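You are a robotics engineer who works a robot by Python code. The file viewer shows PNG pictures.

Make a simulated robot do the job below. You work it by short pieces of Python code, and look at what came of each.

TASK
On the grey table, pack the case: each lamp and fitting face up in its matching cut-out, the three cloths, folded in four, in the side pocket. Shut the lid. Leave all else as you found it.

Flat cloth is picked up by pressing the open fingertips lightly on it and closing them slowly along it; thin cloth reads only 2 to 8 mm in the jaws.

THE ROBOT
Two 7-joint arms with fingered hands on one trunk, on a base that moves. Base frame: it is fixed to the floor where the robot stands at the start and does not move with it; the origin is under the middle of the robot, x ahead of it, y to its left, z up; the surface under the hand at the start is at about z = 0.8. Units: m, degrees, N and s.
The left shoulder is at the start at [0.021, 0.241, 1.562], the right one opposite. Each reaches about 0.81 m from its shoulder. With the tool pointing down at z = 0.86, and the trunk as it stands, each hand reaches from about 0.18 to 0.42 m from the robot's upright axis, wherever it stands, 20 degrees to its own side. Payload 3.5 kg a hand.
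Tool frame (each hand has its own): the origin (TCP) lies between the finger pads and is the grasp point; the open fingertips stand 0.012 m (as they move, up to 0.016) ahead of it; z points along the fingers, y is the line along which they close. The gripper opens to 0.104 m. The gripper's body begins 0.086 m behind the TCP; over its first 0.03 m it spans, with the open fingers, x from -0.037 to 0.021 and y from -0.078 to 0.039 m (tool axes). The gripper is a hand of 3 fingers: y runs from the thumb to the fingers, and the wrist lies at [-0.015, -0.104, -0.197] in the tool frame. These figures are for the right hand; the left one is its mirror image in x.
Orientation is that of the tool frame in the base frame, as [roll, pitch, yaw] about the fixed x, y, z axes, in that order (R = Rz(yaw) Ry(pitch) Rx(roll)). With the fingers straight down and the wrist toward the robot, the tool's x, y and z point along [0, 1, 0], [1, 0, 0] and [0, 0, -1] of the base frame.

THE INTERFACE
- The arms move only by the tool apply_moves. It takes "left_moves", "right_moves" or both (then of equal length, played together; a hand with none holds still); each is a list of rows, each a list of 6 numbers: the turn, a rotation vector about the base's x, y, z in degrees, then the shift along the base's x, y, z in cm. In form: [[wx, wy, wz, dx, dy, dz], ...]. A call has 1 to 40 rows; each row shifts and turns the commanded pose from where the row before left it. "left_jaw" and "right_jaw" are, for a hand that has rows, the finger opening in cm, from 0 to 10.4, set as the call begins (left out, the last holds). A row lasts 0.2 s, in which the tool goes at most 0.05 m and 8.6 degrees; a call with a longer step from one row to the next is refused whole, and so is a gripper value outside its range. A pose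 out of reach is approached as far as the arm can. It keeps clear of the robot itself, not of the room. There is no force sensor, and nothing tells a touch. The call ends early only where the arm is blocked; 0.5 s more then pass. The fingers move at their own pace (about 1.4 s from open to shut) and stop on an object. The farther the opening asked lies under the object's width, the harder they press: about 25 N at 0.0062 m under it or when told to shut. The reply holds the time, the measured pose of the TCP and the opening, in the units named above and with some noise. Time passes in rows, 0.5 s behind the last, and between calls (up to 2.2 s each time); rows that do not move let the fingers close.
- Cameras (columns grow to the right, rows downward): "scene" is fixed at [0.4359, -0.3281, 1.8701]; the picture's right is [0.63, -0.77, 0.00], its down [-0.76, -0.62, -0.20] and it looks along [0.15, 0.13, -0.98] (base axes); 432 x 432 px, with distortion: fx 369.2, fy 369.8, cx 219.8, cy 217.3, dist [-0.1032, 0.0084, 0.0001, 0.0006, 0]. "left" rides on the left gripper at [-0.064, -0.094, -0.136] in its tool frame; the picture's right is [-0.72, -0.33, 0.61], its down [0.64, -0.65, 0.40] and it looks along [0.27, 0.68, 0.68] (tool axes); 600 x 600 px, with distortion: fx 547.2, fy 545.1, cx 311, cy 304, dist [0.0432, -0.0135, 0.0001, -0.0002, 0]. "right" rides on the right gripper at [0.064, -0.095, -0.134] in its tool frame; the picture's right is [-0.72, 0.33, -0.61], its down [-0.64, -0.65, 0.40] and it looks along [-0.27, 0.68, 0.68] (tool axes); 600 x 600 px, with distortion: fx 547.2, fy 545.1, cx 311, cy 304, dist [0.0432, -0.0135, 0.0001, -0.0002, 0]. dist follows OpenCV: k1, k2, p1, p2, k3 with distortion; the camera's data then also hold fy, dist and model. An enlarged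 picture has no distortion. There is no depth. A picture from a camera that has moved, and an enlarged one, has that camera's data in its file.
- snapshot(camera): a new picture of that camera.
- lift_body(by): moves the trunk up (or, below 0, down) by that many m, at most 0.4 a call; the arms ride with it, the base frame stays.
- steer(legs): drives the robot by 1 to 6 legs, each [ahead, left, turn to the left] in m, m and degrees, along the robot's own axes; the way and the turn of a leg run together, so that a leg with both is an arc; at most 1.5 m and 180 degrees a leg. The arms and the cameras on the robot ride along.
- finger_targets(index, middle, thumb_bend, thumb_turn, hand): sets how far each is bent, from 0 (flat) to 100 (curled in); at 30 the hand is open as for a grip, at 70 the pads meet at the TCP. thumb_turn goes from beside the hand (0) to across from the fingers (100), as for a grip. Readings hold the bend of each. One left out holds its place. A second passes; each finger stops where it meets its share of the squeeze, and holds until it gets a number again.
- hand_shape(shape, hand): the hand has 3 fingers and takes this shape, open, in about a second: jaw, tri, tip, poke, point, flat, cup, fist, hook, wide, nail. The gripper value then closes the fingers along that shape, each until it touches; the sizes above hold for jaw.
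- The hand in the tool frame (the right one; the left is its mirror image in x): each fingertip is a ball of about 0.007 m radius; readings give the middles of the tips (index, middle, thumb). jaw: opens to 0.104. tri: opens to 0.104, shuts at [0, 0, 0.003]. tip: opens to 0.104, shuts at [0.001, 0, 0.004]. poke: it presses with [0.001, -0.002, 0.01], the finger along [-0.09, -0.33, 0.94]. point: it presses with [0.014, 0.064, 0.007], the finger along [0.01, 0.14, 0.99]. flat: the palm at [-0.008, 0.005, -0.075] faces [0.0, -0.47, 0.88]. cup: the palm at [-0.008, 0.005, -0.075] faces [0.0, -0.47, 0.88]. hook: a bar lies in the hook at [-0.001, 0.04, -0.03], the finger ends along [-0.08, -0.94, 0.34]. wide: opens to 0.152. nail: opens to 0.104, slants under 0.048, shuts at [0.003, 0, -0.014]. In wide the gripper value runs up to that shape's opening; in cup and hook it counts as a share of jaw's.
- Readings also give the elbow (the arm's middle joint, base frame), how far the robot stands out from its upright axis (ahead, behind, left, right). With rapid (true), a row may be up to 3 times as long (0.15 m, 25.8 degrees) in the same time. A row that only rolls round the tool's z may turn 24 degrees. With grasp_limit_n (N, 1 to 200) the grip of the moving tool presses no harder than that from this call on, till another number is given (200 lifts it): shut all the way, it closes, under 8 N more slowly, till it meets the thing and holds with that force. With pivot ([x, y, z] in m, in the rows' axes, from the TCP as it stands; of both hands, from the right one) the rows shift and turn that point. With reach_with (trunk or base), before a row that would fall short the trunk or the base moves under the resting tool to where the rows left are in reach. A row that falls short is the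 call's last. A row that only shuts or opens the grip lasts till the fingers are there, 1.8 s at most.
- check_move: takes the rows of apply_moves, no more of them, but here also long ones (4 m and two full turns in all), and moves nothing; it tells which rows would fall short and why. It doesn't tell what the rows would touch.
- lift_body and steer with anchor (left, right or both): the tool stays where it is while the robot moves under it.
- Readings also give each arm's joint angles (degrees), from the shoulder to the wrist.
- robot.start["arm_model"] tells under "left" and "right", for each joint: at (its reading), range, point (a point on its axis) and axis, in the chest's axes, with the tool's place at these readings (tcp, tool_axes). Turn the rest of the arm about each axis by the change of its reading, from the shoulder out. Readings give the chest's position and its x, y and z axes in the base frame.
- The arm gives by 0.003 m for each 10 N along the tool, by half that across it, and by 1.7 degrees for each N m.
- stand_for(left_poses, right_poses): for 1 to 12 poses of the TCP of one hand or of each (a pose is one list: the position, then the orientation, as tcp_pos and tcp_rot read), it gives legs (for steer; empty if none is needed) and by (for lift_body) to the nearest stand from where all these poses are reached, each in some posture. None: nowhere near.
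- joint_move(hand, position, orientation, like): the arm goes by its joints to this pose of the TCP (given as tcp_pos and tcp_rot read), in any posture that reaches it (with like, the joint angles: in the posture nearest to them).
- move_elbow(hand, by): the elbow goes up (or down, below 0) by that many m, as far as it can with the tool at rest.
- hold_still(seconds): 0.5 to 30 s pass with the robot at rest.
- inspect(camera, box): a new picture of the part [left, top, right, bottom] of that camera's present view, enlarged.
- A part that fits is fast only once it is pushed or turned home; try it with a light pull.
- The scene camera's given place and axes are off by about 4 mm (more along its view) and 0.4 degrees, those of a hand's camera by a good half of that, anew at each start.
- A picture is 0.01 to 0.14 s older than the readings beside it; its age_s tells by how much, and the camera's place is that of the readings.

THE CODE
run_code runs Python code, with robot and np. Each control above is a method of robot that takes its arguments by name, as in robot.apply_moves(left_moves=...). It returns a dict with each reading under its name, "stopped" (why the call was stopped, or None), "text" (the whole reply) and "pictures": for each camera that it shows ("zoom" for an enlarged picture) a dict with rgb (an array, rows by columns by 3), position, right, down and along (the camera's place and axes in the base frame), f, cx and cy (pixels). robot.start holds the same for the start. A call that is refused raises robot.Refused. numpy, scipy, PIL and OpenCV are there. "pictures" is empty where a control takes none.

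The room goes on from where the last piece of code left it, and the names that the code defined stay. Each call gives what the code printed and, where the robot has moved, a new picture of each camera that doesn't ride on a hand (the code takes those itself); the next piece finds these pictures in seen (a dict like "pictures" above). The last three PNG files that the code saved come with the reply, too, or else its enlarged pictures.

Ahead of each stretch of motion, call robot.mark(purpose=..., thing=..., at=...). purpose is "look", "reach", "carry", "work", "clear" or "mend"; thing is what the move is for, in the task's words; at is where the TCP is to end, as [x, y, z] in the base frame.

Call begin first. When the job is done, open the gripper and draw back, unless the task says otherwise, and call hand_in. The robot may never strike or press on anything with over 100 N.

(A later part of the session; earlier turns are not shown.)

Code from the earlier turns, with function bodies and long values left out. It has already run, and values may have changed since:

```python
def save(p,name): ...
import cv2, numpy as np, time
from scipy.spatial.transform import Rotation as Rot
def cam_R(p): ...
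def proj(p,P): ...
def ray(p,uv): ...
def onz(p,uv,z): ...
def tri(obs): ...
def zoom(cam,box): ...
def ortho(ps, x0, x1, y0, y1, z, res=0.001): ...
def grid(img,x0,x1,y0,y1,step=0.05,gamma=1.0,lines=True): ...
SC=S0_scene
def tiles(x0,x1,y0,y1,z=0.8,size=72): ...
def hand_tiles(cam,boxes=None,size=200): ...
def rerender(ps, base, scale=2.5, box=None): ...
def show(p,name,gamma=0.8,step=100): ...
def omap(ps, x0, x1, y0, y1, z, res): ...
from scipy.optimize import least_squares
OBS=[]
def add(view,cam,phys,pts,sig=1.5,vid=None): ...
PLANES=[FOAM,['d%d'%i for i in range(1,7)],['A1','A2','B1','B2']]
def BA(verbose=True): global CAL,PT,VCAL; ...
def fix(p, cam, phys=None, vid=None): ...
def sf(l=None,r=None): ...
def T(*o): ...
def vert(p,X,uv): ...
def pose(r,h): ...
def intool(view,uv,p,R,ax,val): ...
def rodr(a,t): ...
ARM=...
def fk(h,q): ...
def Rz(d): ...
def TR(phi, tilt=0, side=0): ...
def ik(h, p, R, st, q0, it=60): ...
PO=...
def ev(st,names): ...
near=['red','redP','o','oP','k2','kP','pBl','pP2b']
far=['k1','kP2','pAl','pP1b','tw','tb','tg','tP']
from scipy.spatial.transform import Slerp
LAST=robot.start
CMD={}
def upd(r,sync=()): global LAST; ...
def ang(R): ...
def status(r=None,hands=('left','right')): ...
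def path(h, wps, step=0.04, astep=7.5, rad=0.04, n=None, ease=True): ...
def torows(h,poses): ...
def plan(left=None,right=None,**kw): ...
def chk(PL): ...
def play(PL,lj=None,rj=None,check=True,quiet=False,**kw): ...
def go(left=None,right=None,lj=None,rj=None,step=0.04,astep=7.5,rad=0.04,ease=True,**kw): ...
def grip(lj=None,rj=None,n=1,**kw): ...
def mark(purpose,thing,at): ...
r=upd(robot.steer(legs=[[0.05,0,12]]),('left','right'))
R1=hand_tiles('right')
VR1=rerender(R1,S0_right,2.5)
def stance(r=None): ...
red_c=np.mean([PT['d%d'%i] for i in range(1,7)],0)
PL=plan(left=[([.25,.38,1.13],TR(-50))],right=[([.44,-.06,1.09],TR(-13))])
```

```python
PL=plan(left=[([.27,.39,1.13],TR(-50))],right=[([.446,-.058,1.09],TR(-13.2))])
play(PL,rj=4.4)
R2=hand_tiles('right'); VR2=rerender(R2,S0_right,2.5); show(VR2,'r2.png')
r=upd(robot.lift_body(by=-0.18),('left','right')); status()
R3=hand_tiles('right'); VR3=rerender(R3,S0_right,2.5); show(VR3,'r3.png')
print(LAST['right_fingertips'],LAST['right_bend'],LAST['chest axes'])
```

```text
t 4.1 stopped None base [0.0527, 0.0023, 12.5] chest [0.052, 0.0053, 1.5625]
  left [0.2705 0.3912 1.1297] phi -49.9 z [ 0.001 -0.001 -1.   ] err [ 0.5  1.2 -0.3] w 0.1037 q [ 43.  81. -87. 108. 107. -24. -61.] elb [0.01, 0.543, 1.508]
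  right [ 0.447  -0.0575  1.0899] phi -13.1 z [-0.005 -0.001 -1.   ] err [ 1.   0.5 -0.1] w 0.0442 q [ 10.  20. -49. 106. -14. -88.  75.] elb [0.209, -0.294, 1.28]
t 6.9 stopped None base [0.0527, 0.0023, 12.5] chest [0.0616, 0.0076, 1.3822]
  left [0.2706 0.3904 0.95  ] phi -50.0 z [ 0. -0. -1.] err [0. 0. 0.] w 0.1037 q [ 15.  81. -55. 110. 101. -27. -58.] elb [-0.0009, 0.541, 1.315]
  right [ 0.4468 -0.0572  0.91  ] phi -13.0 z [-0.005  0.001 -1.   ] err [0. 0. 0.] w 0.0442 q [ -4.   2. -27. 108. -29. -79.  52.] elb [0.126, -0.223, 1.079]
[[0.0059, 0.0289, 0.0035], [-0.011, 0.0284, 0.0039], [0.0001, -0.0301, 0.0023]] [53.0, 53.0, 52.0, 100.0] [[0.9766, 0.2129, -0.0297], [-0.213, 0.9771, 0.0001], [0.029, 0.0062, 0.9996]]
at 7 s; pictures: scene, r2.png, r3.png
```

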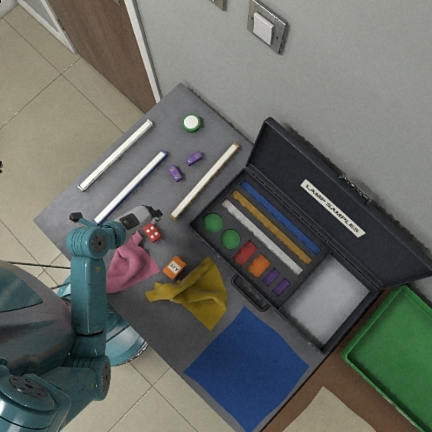

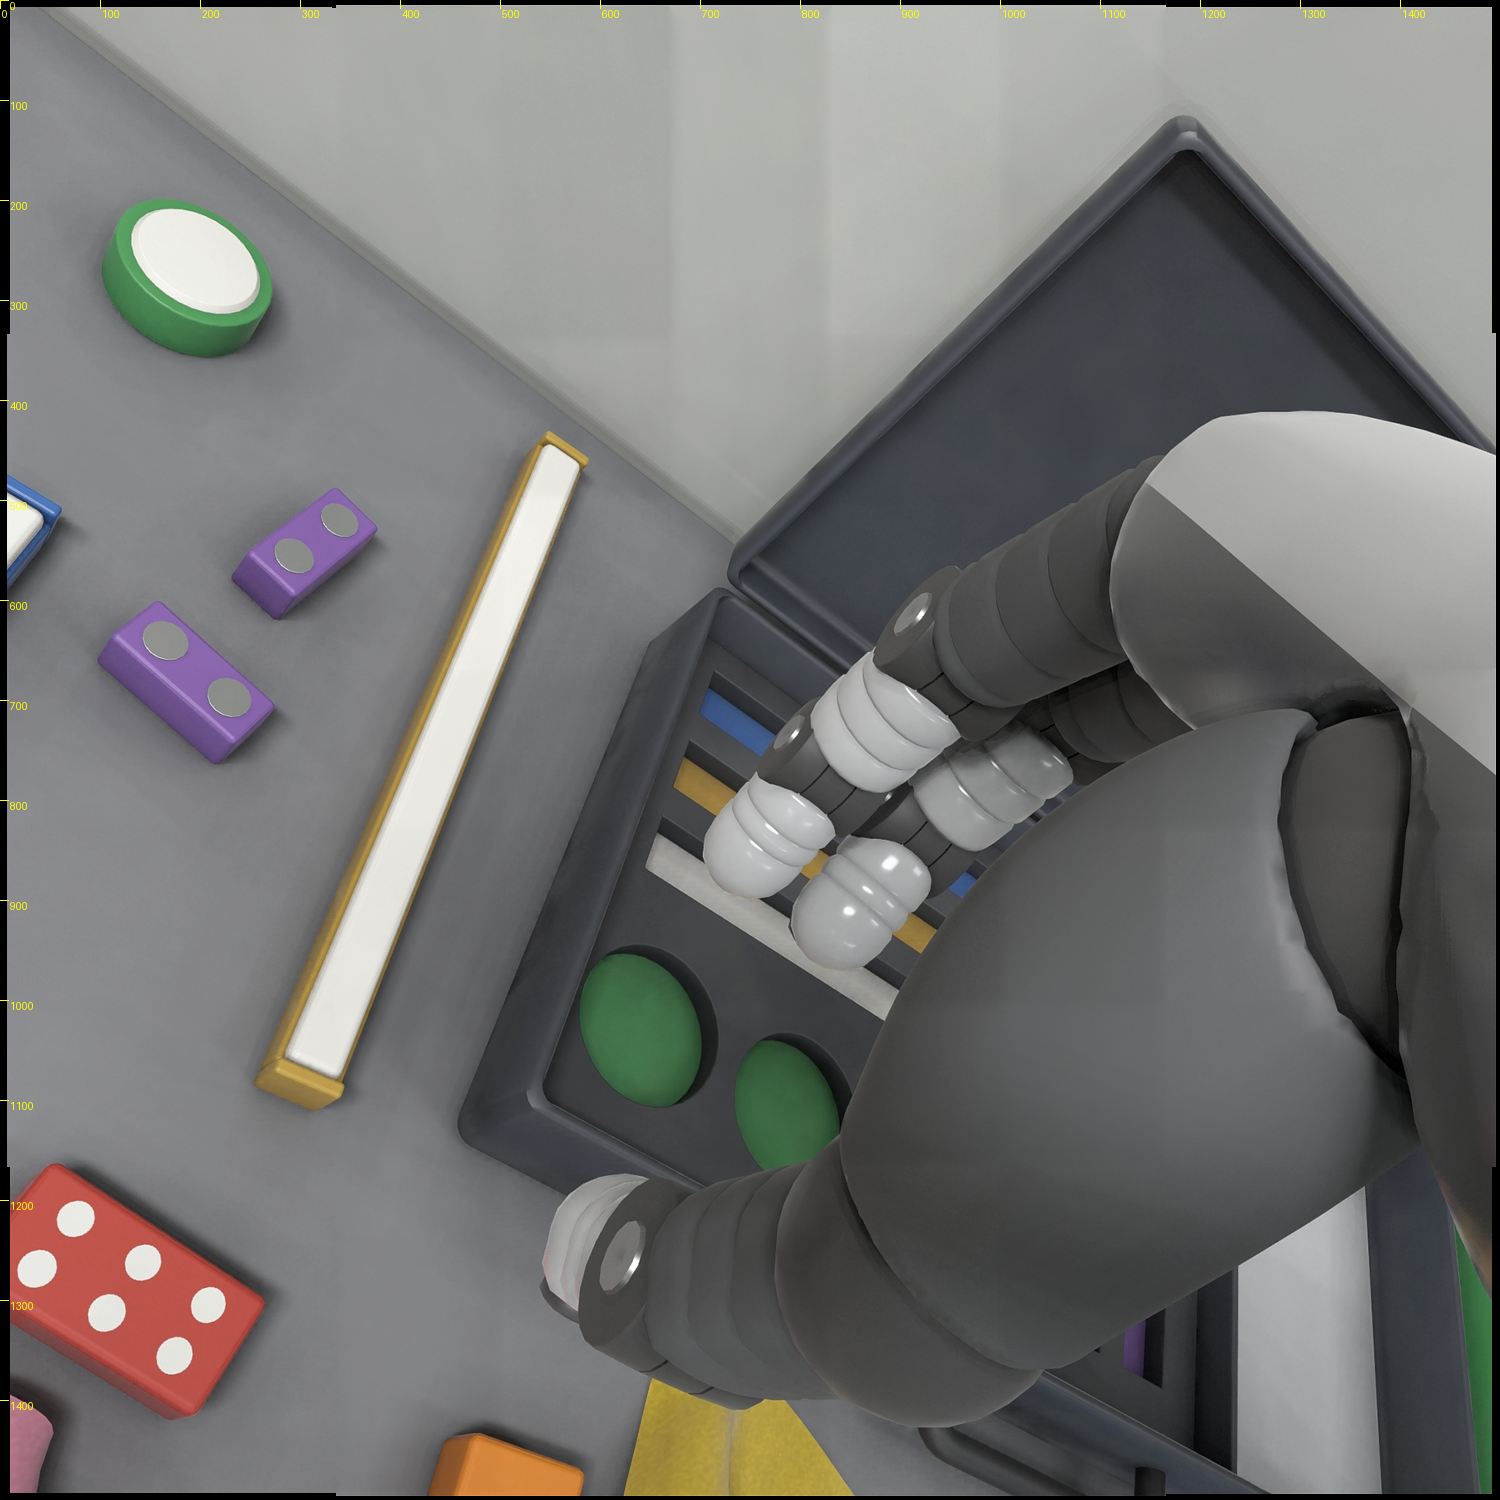

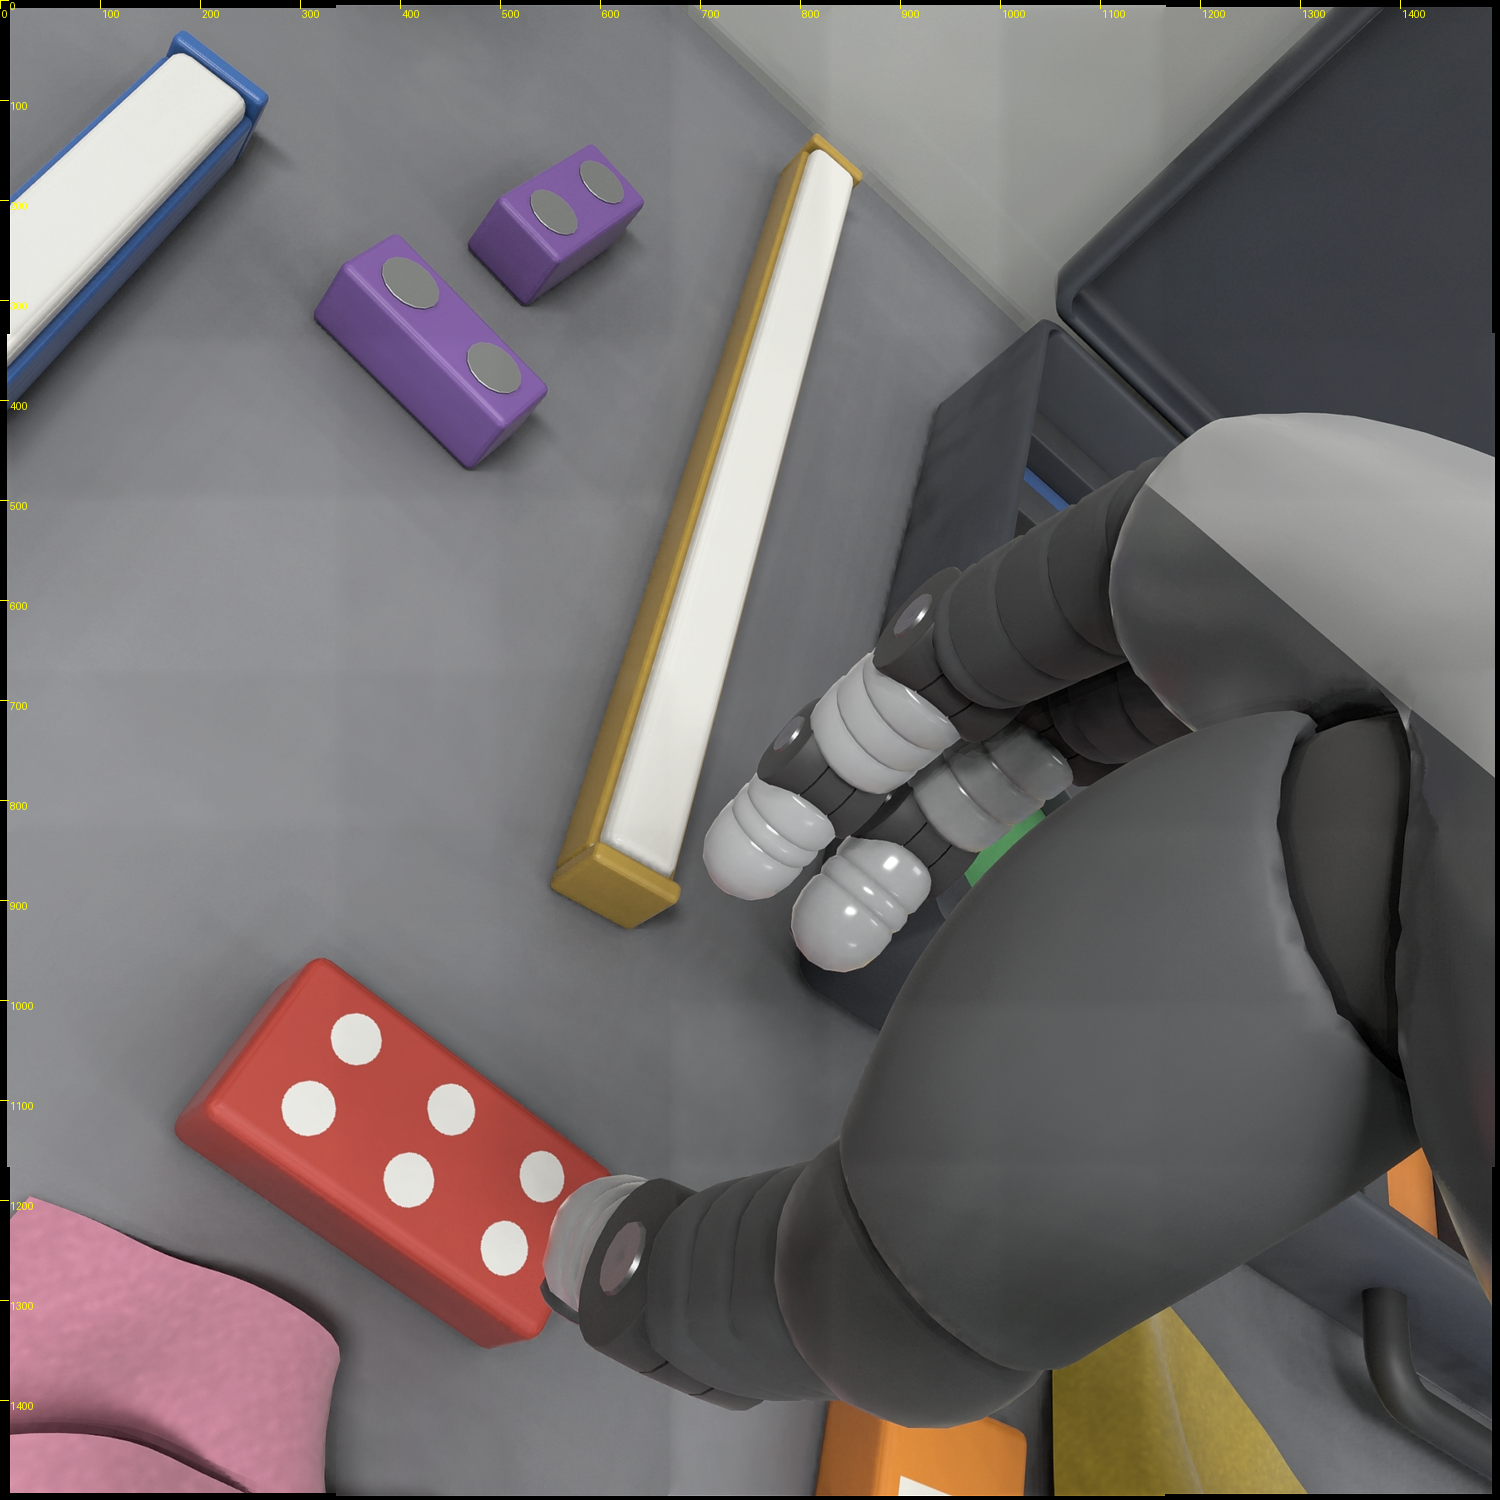

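```python
add(VR2,'right',VR2,dict(A1=(339,520),A2=(294,555.5),B1=(165.5,640),B2=(229,697),P1=(195,260),d1=(75.5,1218.5),d2=(143,1262),d3=(208,1304.5),d4=(37,1268),d5=(106.5,1312),d6=(174,1355),bFL=(714,670),gFL=(690,740),gNL=(674,786),wFL=(663,816),wNL=(645,868)),vid='R2')
add(VR3,'right',VR3,dict(A1=(602,181.5),A2=(554,212),B1=(410.5,282.5),B2=(494,367.5),d1=(356,1039),d2=(451,1109),d3=(541.5,1176),d4=(308.5,1108),d5=(408.5,1179.5),d6=(504,1247.5)),vid='R3')
BA(); 
for n in ['cFL','rFL','d1','A1','P1']: print(n,PT[n])
c3=fix(VR3,'right',vid='R3'); p,R=pose(LAST,'right')
tips=np.array(LAST['right_fingertips'])@R.T+p
print(proj(c3,tips),proj(VR3,tips),c3['f']*0.007/np.linalg.norm(tips-c3['position'],axis=1))
print(VCAL)
```

```text
rms 0.27529495537733556 worst [('wFL', 'left', 'L0', array([ 0., -1.])), ('wNL', 'left', 'L0', array([-0.5,  1. ])), ('gNR', 'scene', None, array([-0.1, -0.8])), ('gFL', 'left', 'L0', array([ 0.2, -0.8])), ('wFR', 'right', 'R1', array([-0.2, -0.8]))]
scene [-0.6207 -0.5474 -5.9232] [0.2541 0.2494 0.0914]
left [-0.6759 -0.6602 -1.1001] [ 0.1607 -0.1023  0.1071]
right [-0.4436  1.0243  2.7419] [-0.0903 -0.014   0.0293]
sd mm [1.7062 1.6031 2.2801]
cFL [ 0.4557 -0.4063  0.8012]
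rFL [ 0.6092 -0.3002  0.8266]
d1 [ 0.4624 -0.0394  0.8202]
A1 [ 0.7126 -0.0182  0.8208]
P1 [0.7853 0.0678 0.8194]
[[ 757.4608  841.104 ]
 [ 840.0984  918.3817]
 [ 622.5058 1239.7852]] [[ 753.5528  851.1145]
 [ 835.1455  927.2634]
 [ 619.7269 1245.1585]] [50.0312 48.599  59.2908]
{'L0': array([-0.    , -0.    , -0.0001,  0.0003, -0.0002,  0.0002]), 'R0': array([ 0.    , -0.0001,  0.0001,  0.0001,  0.0004, -0.0001]), 'R1': array([ 0.0001, -0.0002, -0.0001,  0.0006, -0.0003, -0.0001]), 'R2': array([-0.0001,  0.0001,  0.0002, -0.0006,  0.    ,  0.0002]), 'R3': array([-0.0001,  0.0002, -0.0001, -0.0003, -0.0001,  0.    ])}
at 7 s; pictures: none, as the robot has not moved
```

```python
r=upd(robot.lift_body(by=-0.13,anchor='both'),('left','right')); status(); print(r['chest axes'],r['trunk travel left (down, up)'])
D=np.array([PT['d%d'%i] for i in range(1,7)]); red_c=D.mean(0); ax=(D[0]+D[3]-D[2]-D[5]); phi=np.degrees(np.arctan2(ax[1],ax[0]))-90; print(red_c,phi)
tgt=np.array([red_c[0],red_c[1],0.8165])
mark('reach','red lamp',tgt)
go(right=[(tgt+[0,0,.03],TR(phi)),(tgt,None)],step=.03)
def snap(cam,name=None,scale=2.0,box=None):
    if box is None: box=[0,0,600,600]
    w=box[2]-box[0]; size=int(min(w,600/scale))
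    nx=int(np.ceil((w-size)/(size-20)))+1; ny=int(np.ceil((box[3]-box[1]-size)/(size-20)))+1
    ts=[zoom(cam,[l,t,l+size,t+size]) for l in np.linspace(box[0],box[2]-size,nx) for t in np.linspace(box[1],box[3]-size,ny)]
    v=rerender(ts,S0_right,scale,box); v['pose']=pose(LAST,cam)
    if name: show(v,name)
    return v
V=snap('right','r.png',3,[150,250,450,550])
```

```text
t 9.2 stopped None base [0.0527, 0.0023, 12.5] chest [0.0838, 0.0124, 1.254]
  left [0.2705 0.3905 0.9504] phi -49.9 z [-0.  0. -1.] err [0. 0. 0.] w 0.1037 q [ 22. 103. -50. 130. 115. -28. -55.] elb [-0.009, 0.544, 1.304]
  right [ 0.4468 -0.0575  0.9102] phi -13.0 z [-0.003  0.001 -1.   ] err [0. 0. 0.] w 0.0442 q [   3.   -2.  -28.  132.  -32. -103.   38.] elb [0.162, -0.194, 0.95]
[[0.9729, 0.2121, -0.0923], [-0.213, 0.9771, 0.0], [0.0902, 0.0196, 0.9957]] [-0.346, 0.408]
[ 0.4507 -0.058   0.8202] -13.326968075858957
t 10.6 stopped None base [0.0527, 0.0023, 12.5] chest [0.0839, 0.0126, 1.2523]
  right [ 0.4505 -0.058   0.8156] phi -13.7 z [ 0.002 -0.    -1.   ] err [-0.2 -0.  -0.9] w 0.0442 q [  2.  10. -35. 118. -26. -90.  58.] elb [0.168, -0.255, 0.95]
at 11 s; pictures: scene, r.png
```

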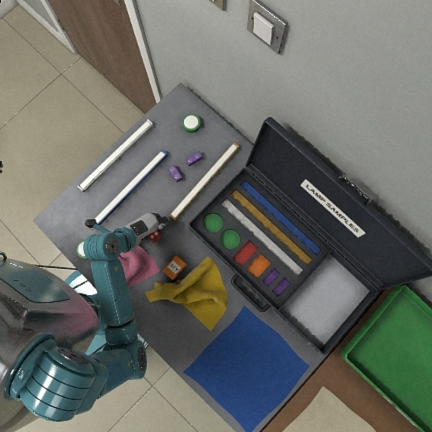

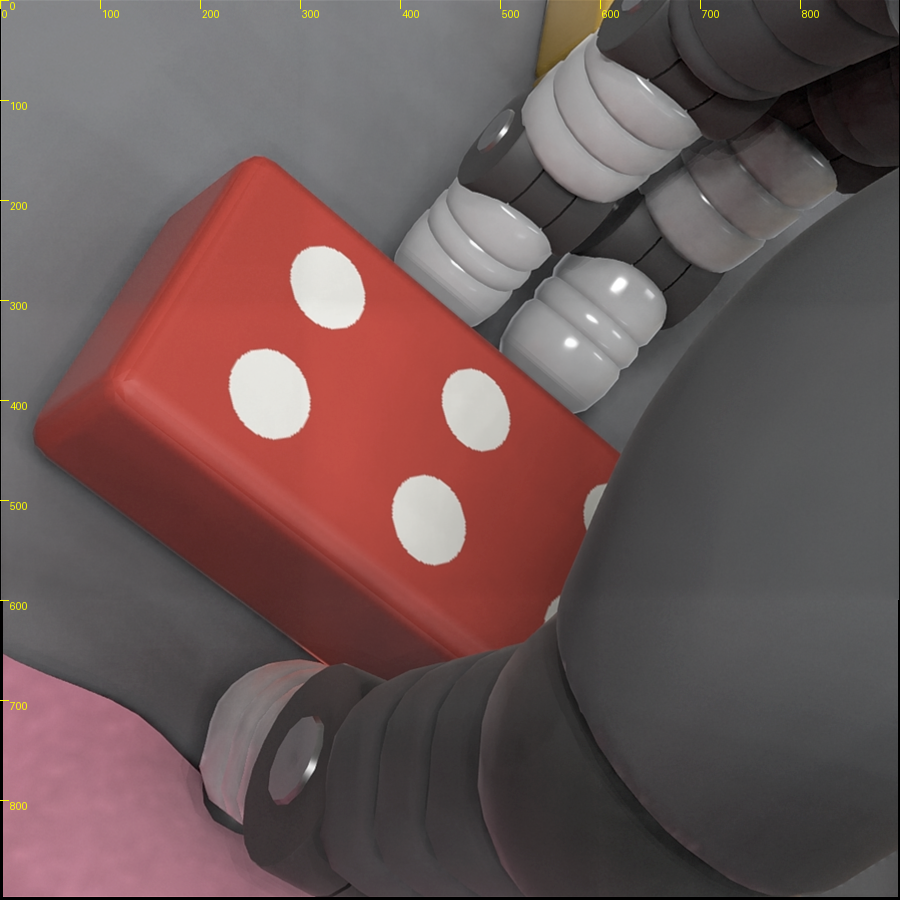

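```python
add(V,'right',V,dict(d1=(327.5,287.5),d2=(476,410),d4=(269.5,394),d5=(429,520)),vid='R4'); BA()
for n in ['cFL','rFL','d1','A1','P1']: print(n,PT[n])
grip(rj=0,grasp_limit_n=12)
print(LAST['right_fingertips'])
V=snap('right','r.png',3,[150,250,450,550])
```

```text
rms 0.27233937287514004 worst [('wNL', 'left', 'L0', array([-0.5,  1. ])), ('wFL', 'left', 'L0', array([ 0., -1.])), ('gNR', 'scene', None, array([-0.1, -0.8])), ('gFL', 'left', 'L0', array([ 0.2, -0.8])), ('wFR', 'right', 'R1', array([-0.2, -0.8]))]
scene [-0.5879 -0.5415 -5.9443] [0.2593 0.2488 0.0954]
left [-0.7432 -0.7234 -1.0582] [ 0.1629 -0.1052  0.112 ]
right [-0.4386  1.0733  2.7836] [-0.079  -0.0113  0.0376]
sd mm [1.6657 1.5793 2.2091]
cFL [ 0.4558 -0.4062  0.8013]
rFL [ 0.6093 -0.3002  0.8267]
d1 [ 0.4625 -0.0393  0.8203]
A1 [ 0.7127 -0.0182  0.8209]
P1 [0.7854 0.0678 0.8195]
t 11.8 stopped None base [0.0527, 0.0023, 12.5] chest [0.084, 0.0125, 1.2523]
  right [ 0.4505 -0.0579  0.8159] phi -13.6 z [ 0. -0. -1.] err [-0.2  0.1 -0.6] w 0.0304 q [  2.  10. -35. 118. -26. -90.  58.] elb [0.167, -0.255, 0.95]
[[0.0061, 0.0205, 0.0045], [-0.0109, 0.0198, 0.0044], [-0.0004, -0.0244, 0.0025]]
at 12 s; pictures: scene, r.png
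```

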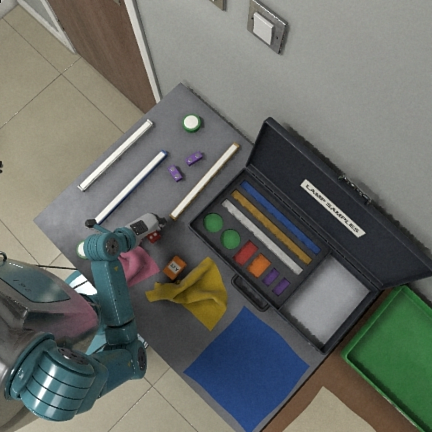

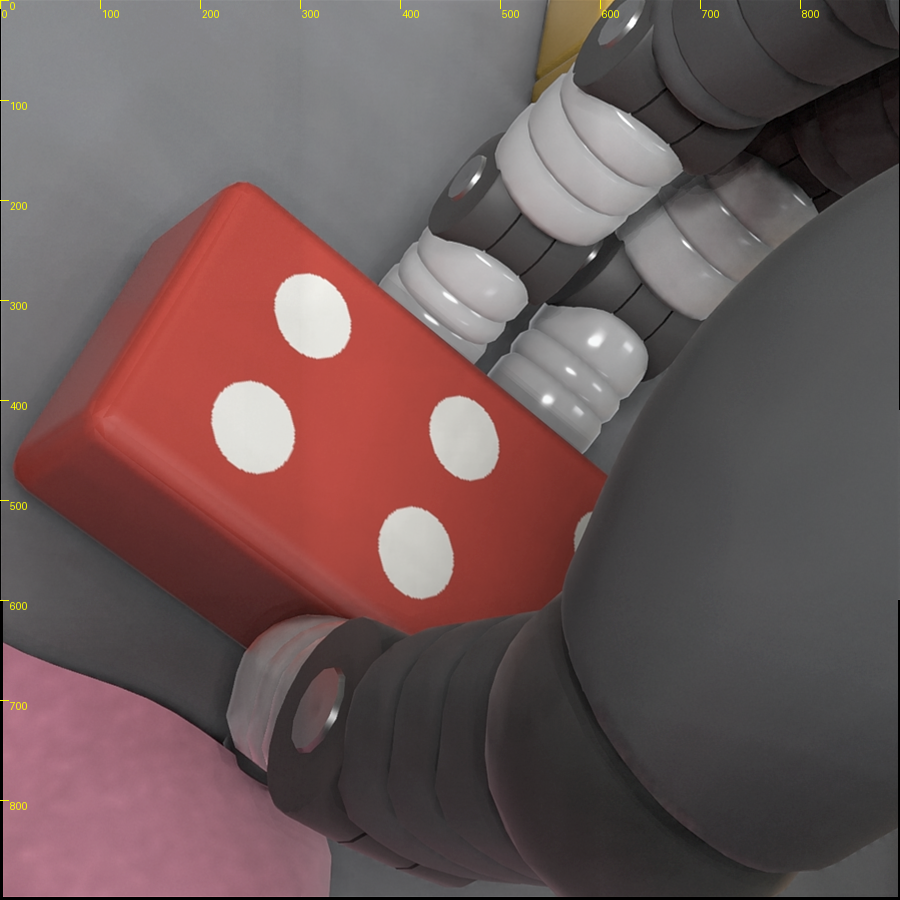

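```python
def cut(k):
    C=np.array([PT[k+s] for s in ('FL','FR','NR','NL')]); return C.mean(0)
def casephi():
    v=sum(PT[k+s+'L']-PT[k+s+'R'] for k in 'bgw' for s in 'FN'); return np.degrees(np.arctan2(v[1],v[0]))-90
CP=casephi(); print(CP,cut('r'))
c=cut('r'); p0=CMD['right'][0]
tgt=np.array([c[0],c[1]+.003,0.862])
mark('carry','red lamp',[c[0],c[1]+.003,0.838])
PL=plan(right=[(p0+[0,0,.075],None),(np.array([tgt[0],tgt[1],.90]),TR(CP+90)),(tgt,None)])
print(len(PL['right']),chk(PL))
play(PL)
V=snap('right','r.png',2.5,[50,150,550,600])
```

```text
-4.574064123432336 [ 0.572  -0.3155  0.8266]
18 every row is in reach
right fingertips at the last pose, as now bent (base frame): [[0.568, -0.293, 0.858], [0.585, -0.294, 0.858], [0.57, -0.337, 0.859]]
t 15.9 stopped None base [0.0527, 0.0023, 12.5] chest [0.0838, 0.0125, 1.2527]
  right [ 0.5726 -0.313   0.8615] phi 85.2 z [-0.002  0.002 -1.   ] err [ 0.6 -0.5 -0.5] w 0.0288 q [ 28.  52. -17.  70.  91. -82. -82.] elb [0.301, -0.426, 1.086]
at 16 s; pictures: scene, r.png
```

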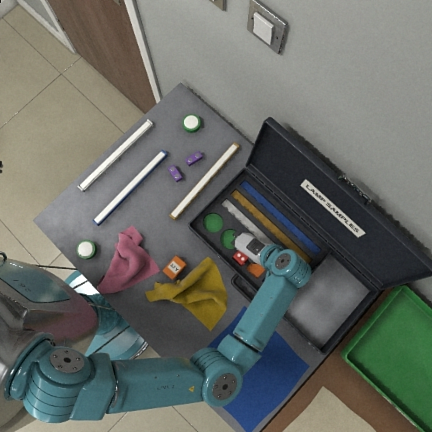

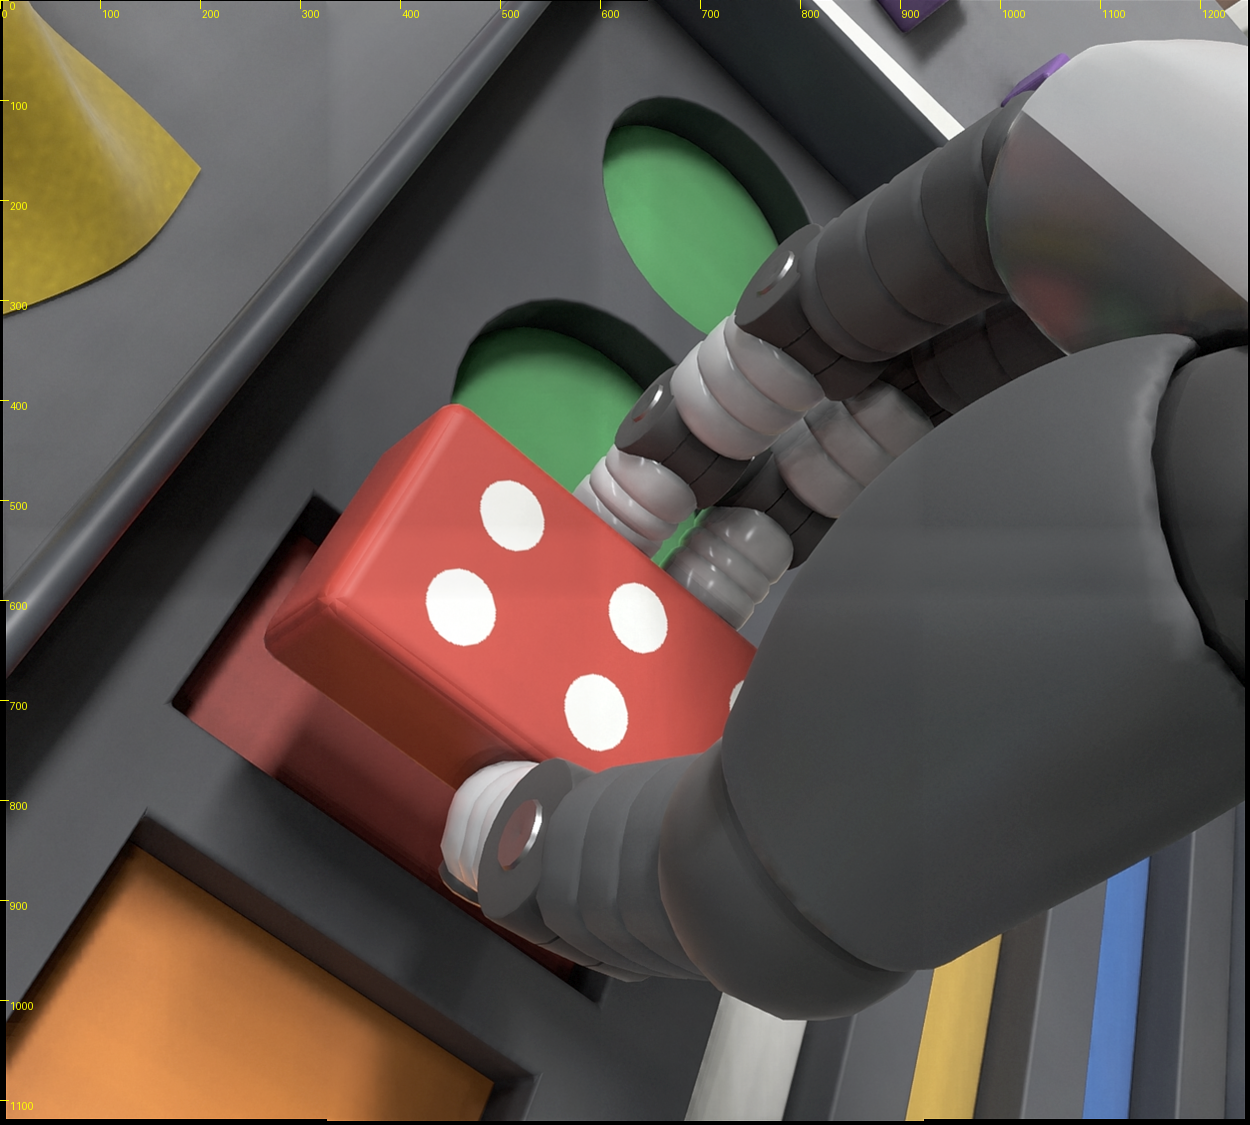

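```python
add(V,'right',V,dict(rNL=(314,491),rNR=(168,703),rFR=(600,1006),oNL=(147,808),oFL=(540,1074)),vid='R5'); BA()
for n in ['cFL','rFL','d1','A1','P1']: print(n,PT[n])
cv=fix(V,'right',vid='R5'); p,R=pose(LAST,'right')
uv=np.array([(512,515.5),(638,618),(461,607),(596,712)])
D=np.array([PT['d%d'%i] for i in range(1,7)]); print('dz',D[0,2]-0.8157)
X=onz(cv,uv,p[2]+D[0,2]-0.8157); print(X, np.linalg.norm(X[0]-X[1]),np.linalg.norm(X[2]-X[3]),np.linalg.norm(X[0]-X[2]),np.linalg.norm(D[0]-D[1]),np.linalg.norm(D[0]-D[3]))
a=X[1]+X[3]-X[0]-X[2]; print('centre',(X[1]+X[3])/2,'axis',np.degrees(np.arctan2(a[1],a[0])),'cut',cut('r'),casephi())
def fitpose(cv,model,uv,X0,R0,tiltsig=2.):
    def res(x):
        Xw=Rot.from_rotvec(x[3:]).apply(model@R0.T)+x[:3]
        return np.concatenate([(proj(cv,Xw)-uv).ravel()/.7,np.degrees(x[3:5])/tiltsig])
    r=least_squares(res,np.concatenate([X0,np.zeros(3)])); return r.x[:3],np.degrees(r.x[3:]),np.abs(r.fun).max()
mod=(D-D.mean(0))@Rz(-13.3+90)  # to frame with x along long axis
print(mod)
print(fitpose(cv,mod[[0,1,3,4]],uv,(X[1]+X[3])/2,Rz(casephi()+180)))
```

```text
rms 0.2906795640190478 worst [('wFL', 'left', 'L0', array([ 0., -1.])), ('rNR', 'right', 'R0', array([0.5, 0.9])), ('wNL', 'left', 'L0', array([-0.5,  0.9])), ('gNR', 'scene', None, array([-0.1, -0.9])), ('gFL', 'left', 'L0', array([ 0.2, -0.8]))]
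scene [-0.2311 -0.5376 -5.2997] [0.3013 0.3278 0.0523]
left [-0.4564 -1.9921 -0.2184] [ 0.2114 -0.1192  0.0445]
right [0.5509 0.4232 4.2162] [-0.042   0.0375  0.0236]
sd mm [0.7902 0.7886 2.1754]
cFL [ 0.4578 -0.407   0.8018]
rFL [ 0.611  -0.3011  0.8273]
d1 [ 0.4643 -0.0405  0.8204]
A1 [ 0.7143 -0.0193  0.8213]
P1 [0.7868 0.0667 0.82  ]
dz 0.004740305773247799
[[ 0.5529 -0.3073  0.8662]
 [ 0.5736 -0.3089  0.8662]
 [ 0.5516 -0.3216  0.8662]
 [ 0.5722 -0.3232  0.8662]] 0.02076488680814308 0.020664306430405035 0.01436360064886402 0.020828356140872188 0.014286934190476813
centre [ 0.5729 -0.316   0.8662] axis -4.437757909605031 cut [ 0.5737 -0.3165  0.8273] -4.53326573659065
[[ 0.0208 -0.0071  0.    ]
 [-0.     -0.0072  0.    ]
 [-0.0208 -0.0072 -0.    ]
 [ 0.0208  0.0071 -0.    ]
 [ 0.      0.0072 -0.    ]
 [-0.0208  0.0072  0.    ]]
(array([ 0.5734, -0.3154,  0.8653]), array([ 0.8306, -0.4982, -0.1986]), np.float64(0.4152765336947816))
at 16 s; pictures: none, as the robot has not moved
```

```python
t=CMD['right'][0]+[.0006,-.0008,0]; t[2]=0.839
go(right=[(t+[0,0,.012],None),(t,None)],step=.012)
mark('clear','red lamp',t+[0,0,.05])
grip(rj=4.0,n=2)
V=snap('right','r.png',2,[50,150,550,600])
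Z=tiles(0.37,0.44,-0.21,-0.15); Mo=omap([fix(z,'scene') for z in Z],0.35,0.47,-0.24,-0.12,0.8205,0.0002); show(Mo,'o.png')
```

```text
t 16.7 stopped None base [0.0527, 0.0023, 12.5] chest [0.0838, 0.0125, 1.2527]
  right [ 0.5733 -0.3142  0.839 ] phi 85.2 z [-0.    -0.002 -1.   ] err [ 0.7 -0.9  0. ] w 0.0288 q [ 28.  50. -17.  66.  90. -80. -86.] elb [0.303, -0.419, 1.079]
t 18.3 stopped None base [0.0527, 0.0023, 12.5] chest [0.0838, 0.0126, 1.2526]
  right [ 0.5728 -0.3137  0.8385] phi 85.2 z [-0.    -0.002 -1.   ] err [ 0.2 -0.4 -0.5] w 0.0416 q [ 28.  50. -17.  67.  90. -80. -86.] elb [0.302, -0.419, 1.078]
at 18 s; pictures: scene, r.png, o.png
```

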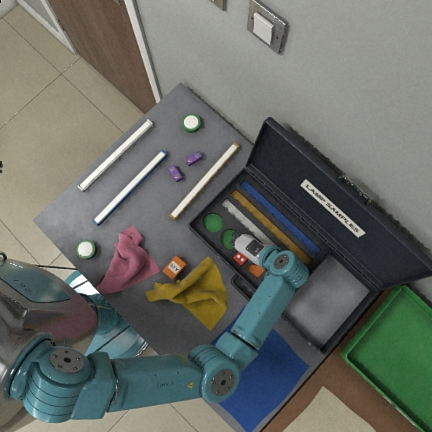

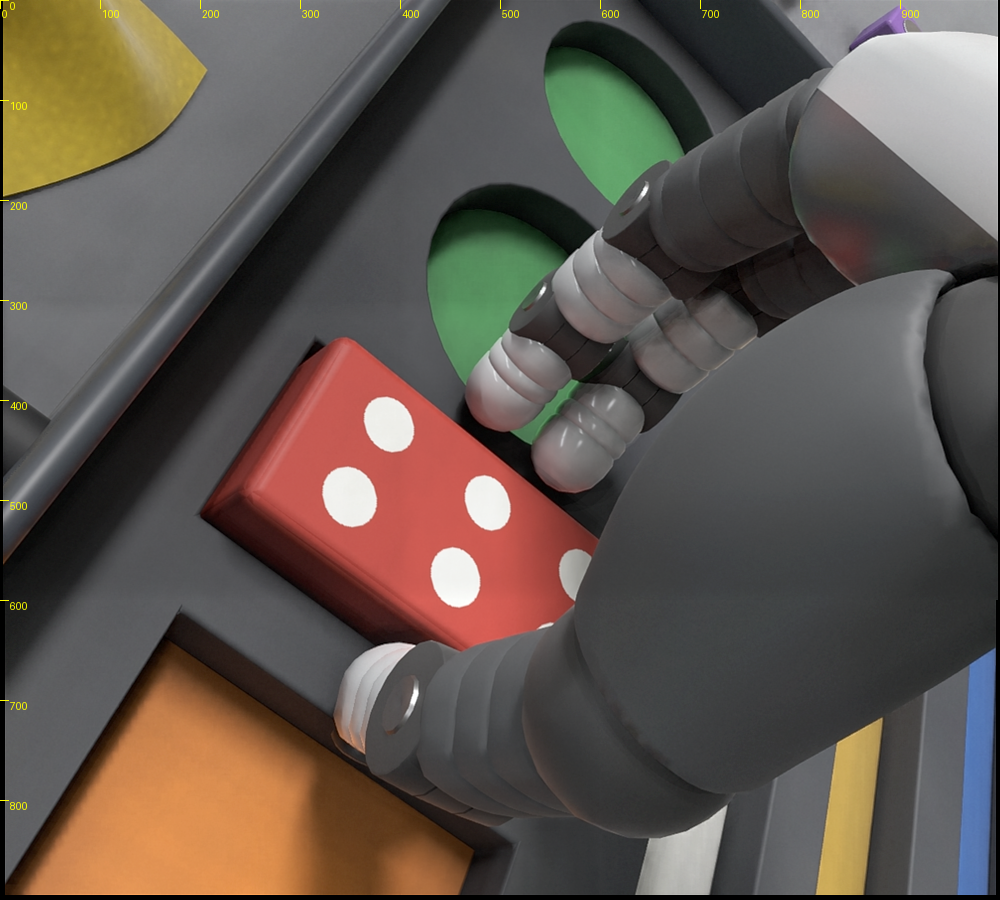

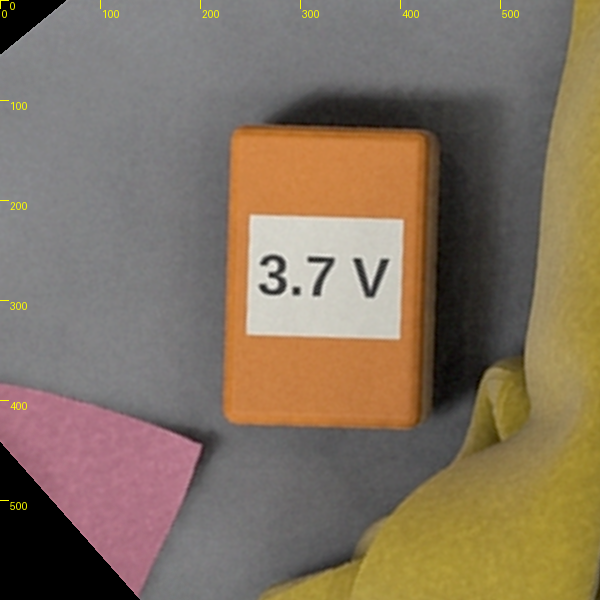

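```python
oc=onz(Mo,np.mean([(249,214),(403,219),(401,339),(246,334)],0),0.8205); print(oc)
ophi=-1.8
p0=CMD['right'][0]
mark('reach','orange battery',[oc[0],oc[1],.82])
go(right=[(p0+[0,0,.045],None)],step=.03,ease=False,quiet=True)
go(right=[([.50,-.25,.895],TR(45)),([oc[0],oc[1],.865],TR(ophi))],rj=7.2)
V=snap('right','r.png',2,[50,150,550,600])
def lookat(cam,X,size,name,gamma=.8):
    base=robot.snapshot(camera=cam)['pictures'][cam]; uv=proj(fix(base,cam),np.array(X,float)); W=base['rgb'].shape[0]
    l=np.clip(uv[0]-size/2,0,W-size); t=np.clip(uv[1]-size/2,0,W-size)
    z=zoom(cam,[l,t,l+size,t+size]); 
    if name: show(z,name,gamma)
    return z
ZL=lookat('left',CMD['right'][0]+[0,0,.02],150,'l.png')
```

```text
[ 0.4146 -0.185   0.8205]
t 22.3 stopped None base [0.0527, 0.0023, 12.5] chest [0.0839, 0.0126, 1.2526]
  right [ 0.4159 -0.1857  0.8645] phi -1.8 z [ 0.002 -0.    -1.   ] err [ 1.3 -0.7 -0.5] w 0.0726 q [-19.  27. -10. 142.  -3. -82.  40.] elb [0.099, -0.367, 0.993]
at 22 s; pictures: scene, r.png, l.png
```

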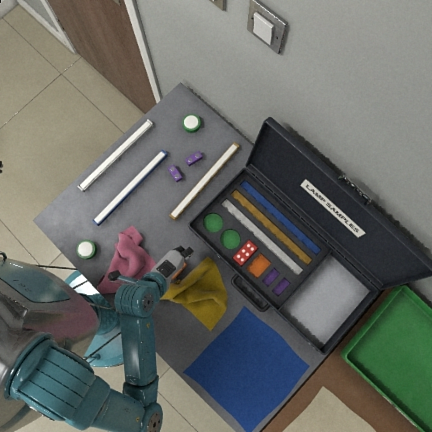

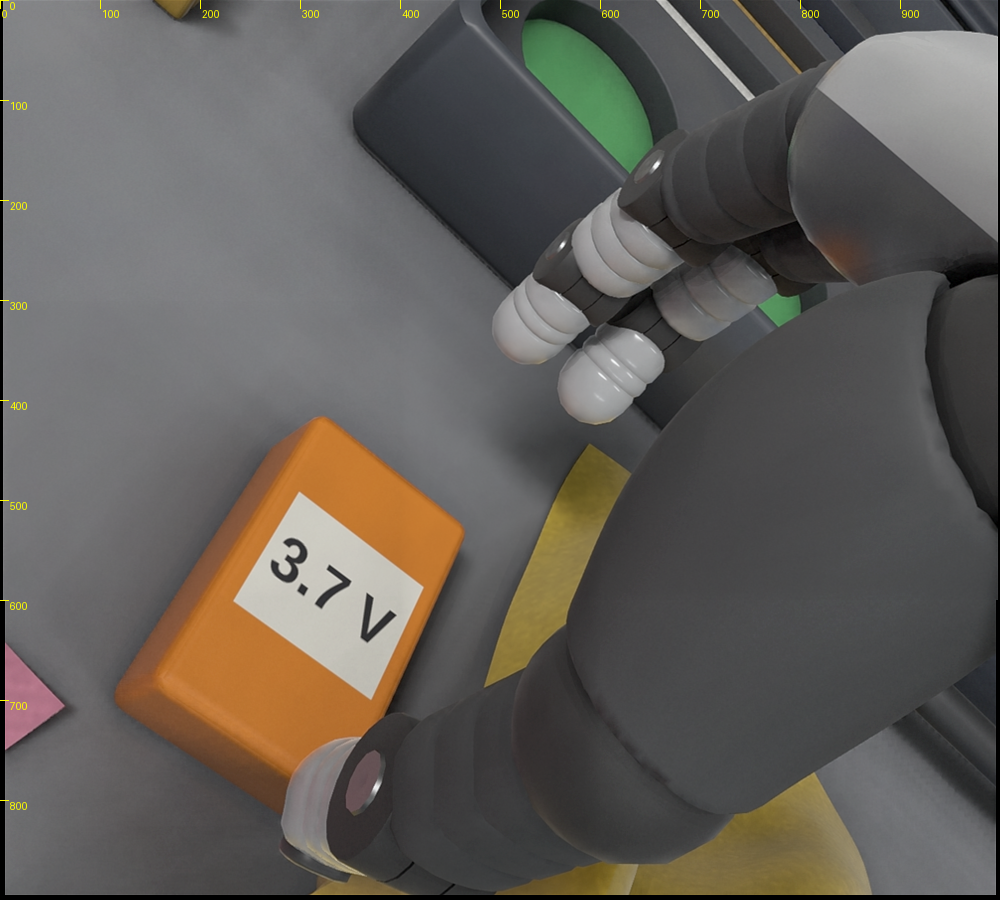

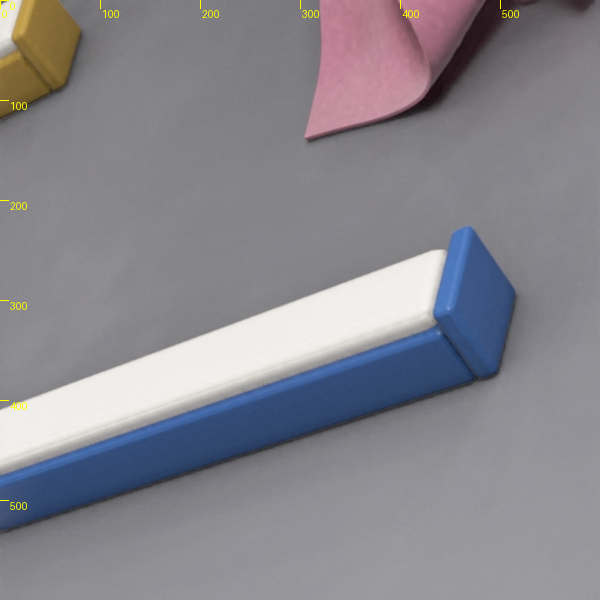

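```python
Mo0=omap(Z,0.35,0.47,-0.24,-0.12,0.8205,0.0002)
def unfix_add(Mfixed,pts,name_prefix=''):
    # points picked in a corrected scene map -> nominal scene rays
    cs=fix(SC,'scene')
    for n,uv in pts.items():
        d=cam_R(cs)@ray(Mfixed,uv)[0]; R=cam_R(SC); U,_,Vt=np.linalg.svd(R); R=U@Vt
        OBS.append((n,'scene',np.array(SC['position'],float),R,d/np.linalg.norm(d),0.0006,None))
unfix_add(Mo,dict(e1=(249,214),e2=(403,219),e3=(401,339),e4=(246,334)))
add(V,'right',V,dict(e1=(299,492),e2=(423.5,587),e3=(371.5,699),e4=(233.5,601)),vid='R6'); PLANES.append(['e1','e2','e3','e4']); BA()
E=np.array([PT['e%d'%i] for i in range(1,5)]); oc=E.mean(0); a=E[0]+E[3]-E[1]-E[2]; ophi=np.degrees(np.arctan2(a[1],a[0]))-90; print(E,oc,ophi,PT['cFL'])
t=np.array([oc[0]+.0015,oc[1],oc[2]-.001])
go(right=[(t+[0,0,.02],TR(ophi)),(t,None)],step=.02)
OZ=oc[2]-pose(LAST,'right')[0][2]
grip(rj=0); print(LAST['right_fingertips'])
V=snap('right','r.png',2,[50,150,550,600])
```

```text
rms 0.2855387146659625 worst [('wFL', 'left', 'L0', array([ 0., -1.])), ('rNR', 'right', 'R0', array([0.5, 0.9])), ('wNL', 'left', 'L0', array([-0.5,  0.9])), ('gNR', 'scene', None, array([-0.1, -0.9])), ('gFL', 'left', 'L0', array([ 0.2, -0.8]))]
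scene [-0.2705 -0.4499 -5.3151] [0.3045 0.3313 0.0508]
left [-0.4318 -1.9642 -0.2583] [ 0.2143 -0.1192  0.0418]
right [0.5304 0.4145 4.176 ] [-0.0447  0.0421  0.0223]
sd mm [0.7683 0.782  2.1732]
[[ 0.427  -0.1703  0.8221]
 [ 0.4261 -0.201   0.8221]
 [ 0.4023 -0.2003  0.8221]
 [ 0.4031 -0.1696  0.8221]] [ 0.4146 -0.1853  0.8221] -1.5844989180324802 [ 0.4578 -0.4071  0.8018]
t 23.5 stopped None base [0.0527, 0.0023, 12.5] chest [0.0839, 0.0125, 1.2526]
  right [ 0.4171 -0.1856  0.8202] phi -1.7 z [ 0. -0. -1.] err [ 1.  -0.3 -0.9] w 0.0726 q [-21.  26. -11. 134.  -6. -72.  41.] elb [0.087, -0.362, 0.993]
t 25.0 stopped None base [0.0527, 0.0023, 12.5] chest [0.0839, 0.0125, 1.2526]
  right [ 0.4171 -0.1856  0.8205] phi -1.7 z [ 0. -0. -1.] err [ 1.  -0.3 -0.6] w 0.0538 q [-21.  26. -11. 134.  -6. -72.  41.] elb [0.087, -0.362, 0.993]
[[0.0056, 0.0319, 0.0039], [-0.0107, 0.0326, 0.0047], [-0.0005, -0.0365, 0.0023]]
at 25 s; pictures: scene, r.png
```

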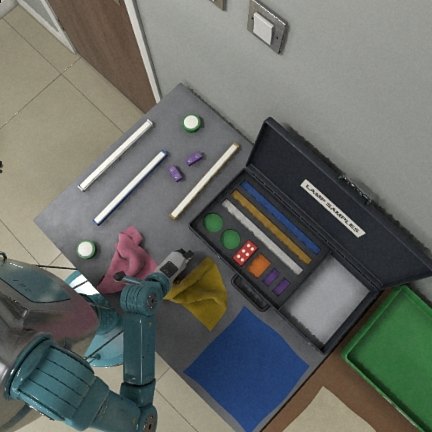

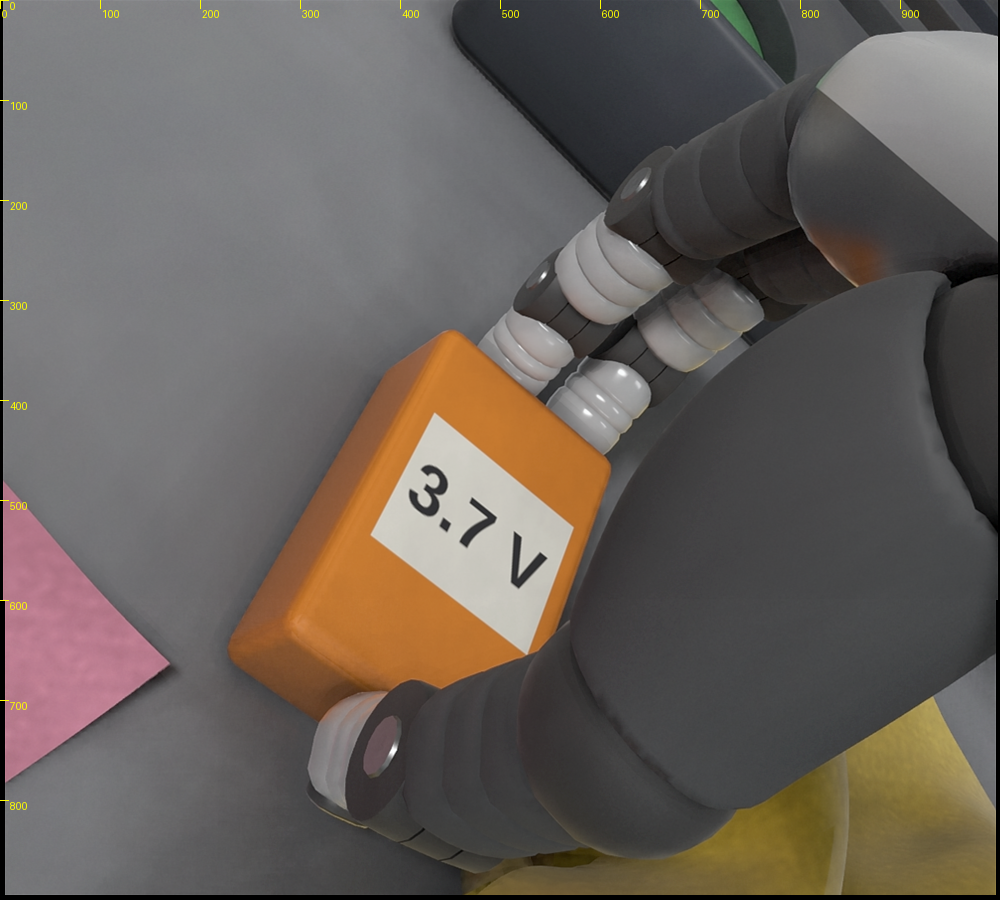

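```python
CP=casephi(); c=cut('o'); p0=CMD['right'][0]
tgt=np.array([c[0]+.003,c[1],0.862])
mark('carry','orange battery',[tgt[0],tgt[1],0.84])
go(right=[(p0+[0,0,.075],None),(np.array([tgt[0],tgt[1],.90]),TR(CP)),(tgt,None)])
V=snap('right','r.png',2,[50,150,550,600]); print(LAST['right_fingertips'])
```

```text
t 27.4 stopped None base [0.0527, 0.0023, 12.5] chest [0.084, 0.0125, 1.2522]
  right [ 0.5741 -0.3687  0.8612] phi -4.5 z [-0.    -0.005 -1.   ] err [ 1.4 -0.7 -0.8] w 0.0538 q [ -3.  43.  11. 105.  32. -65.  20.] elb [0.195, -0.423, 1.031]
[[0.0056, 0.0319, 0.0039], [-0.0107, 0.0326, 0.0047], [0.0015, -0.0374, 0.002]]
at 27 s; pictures: scene, r.png
```

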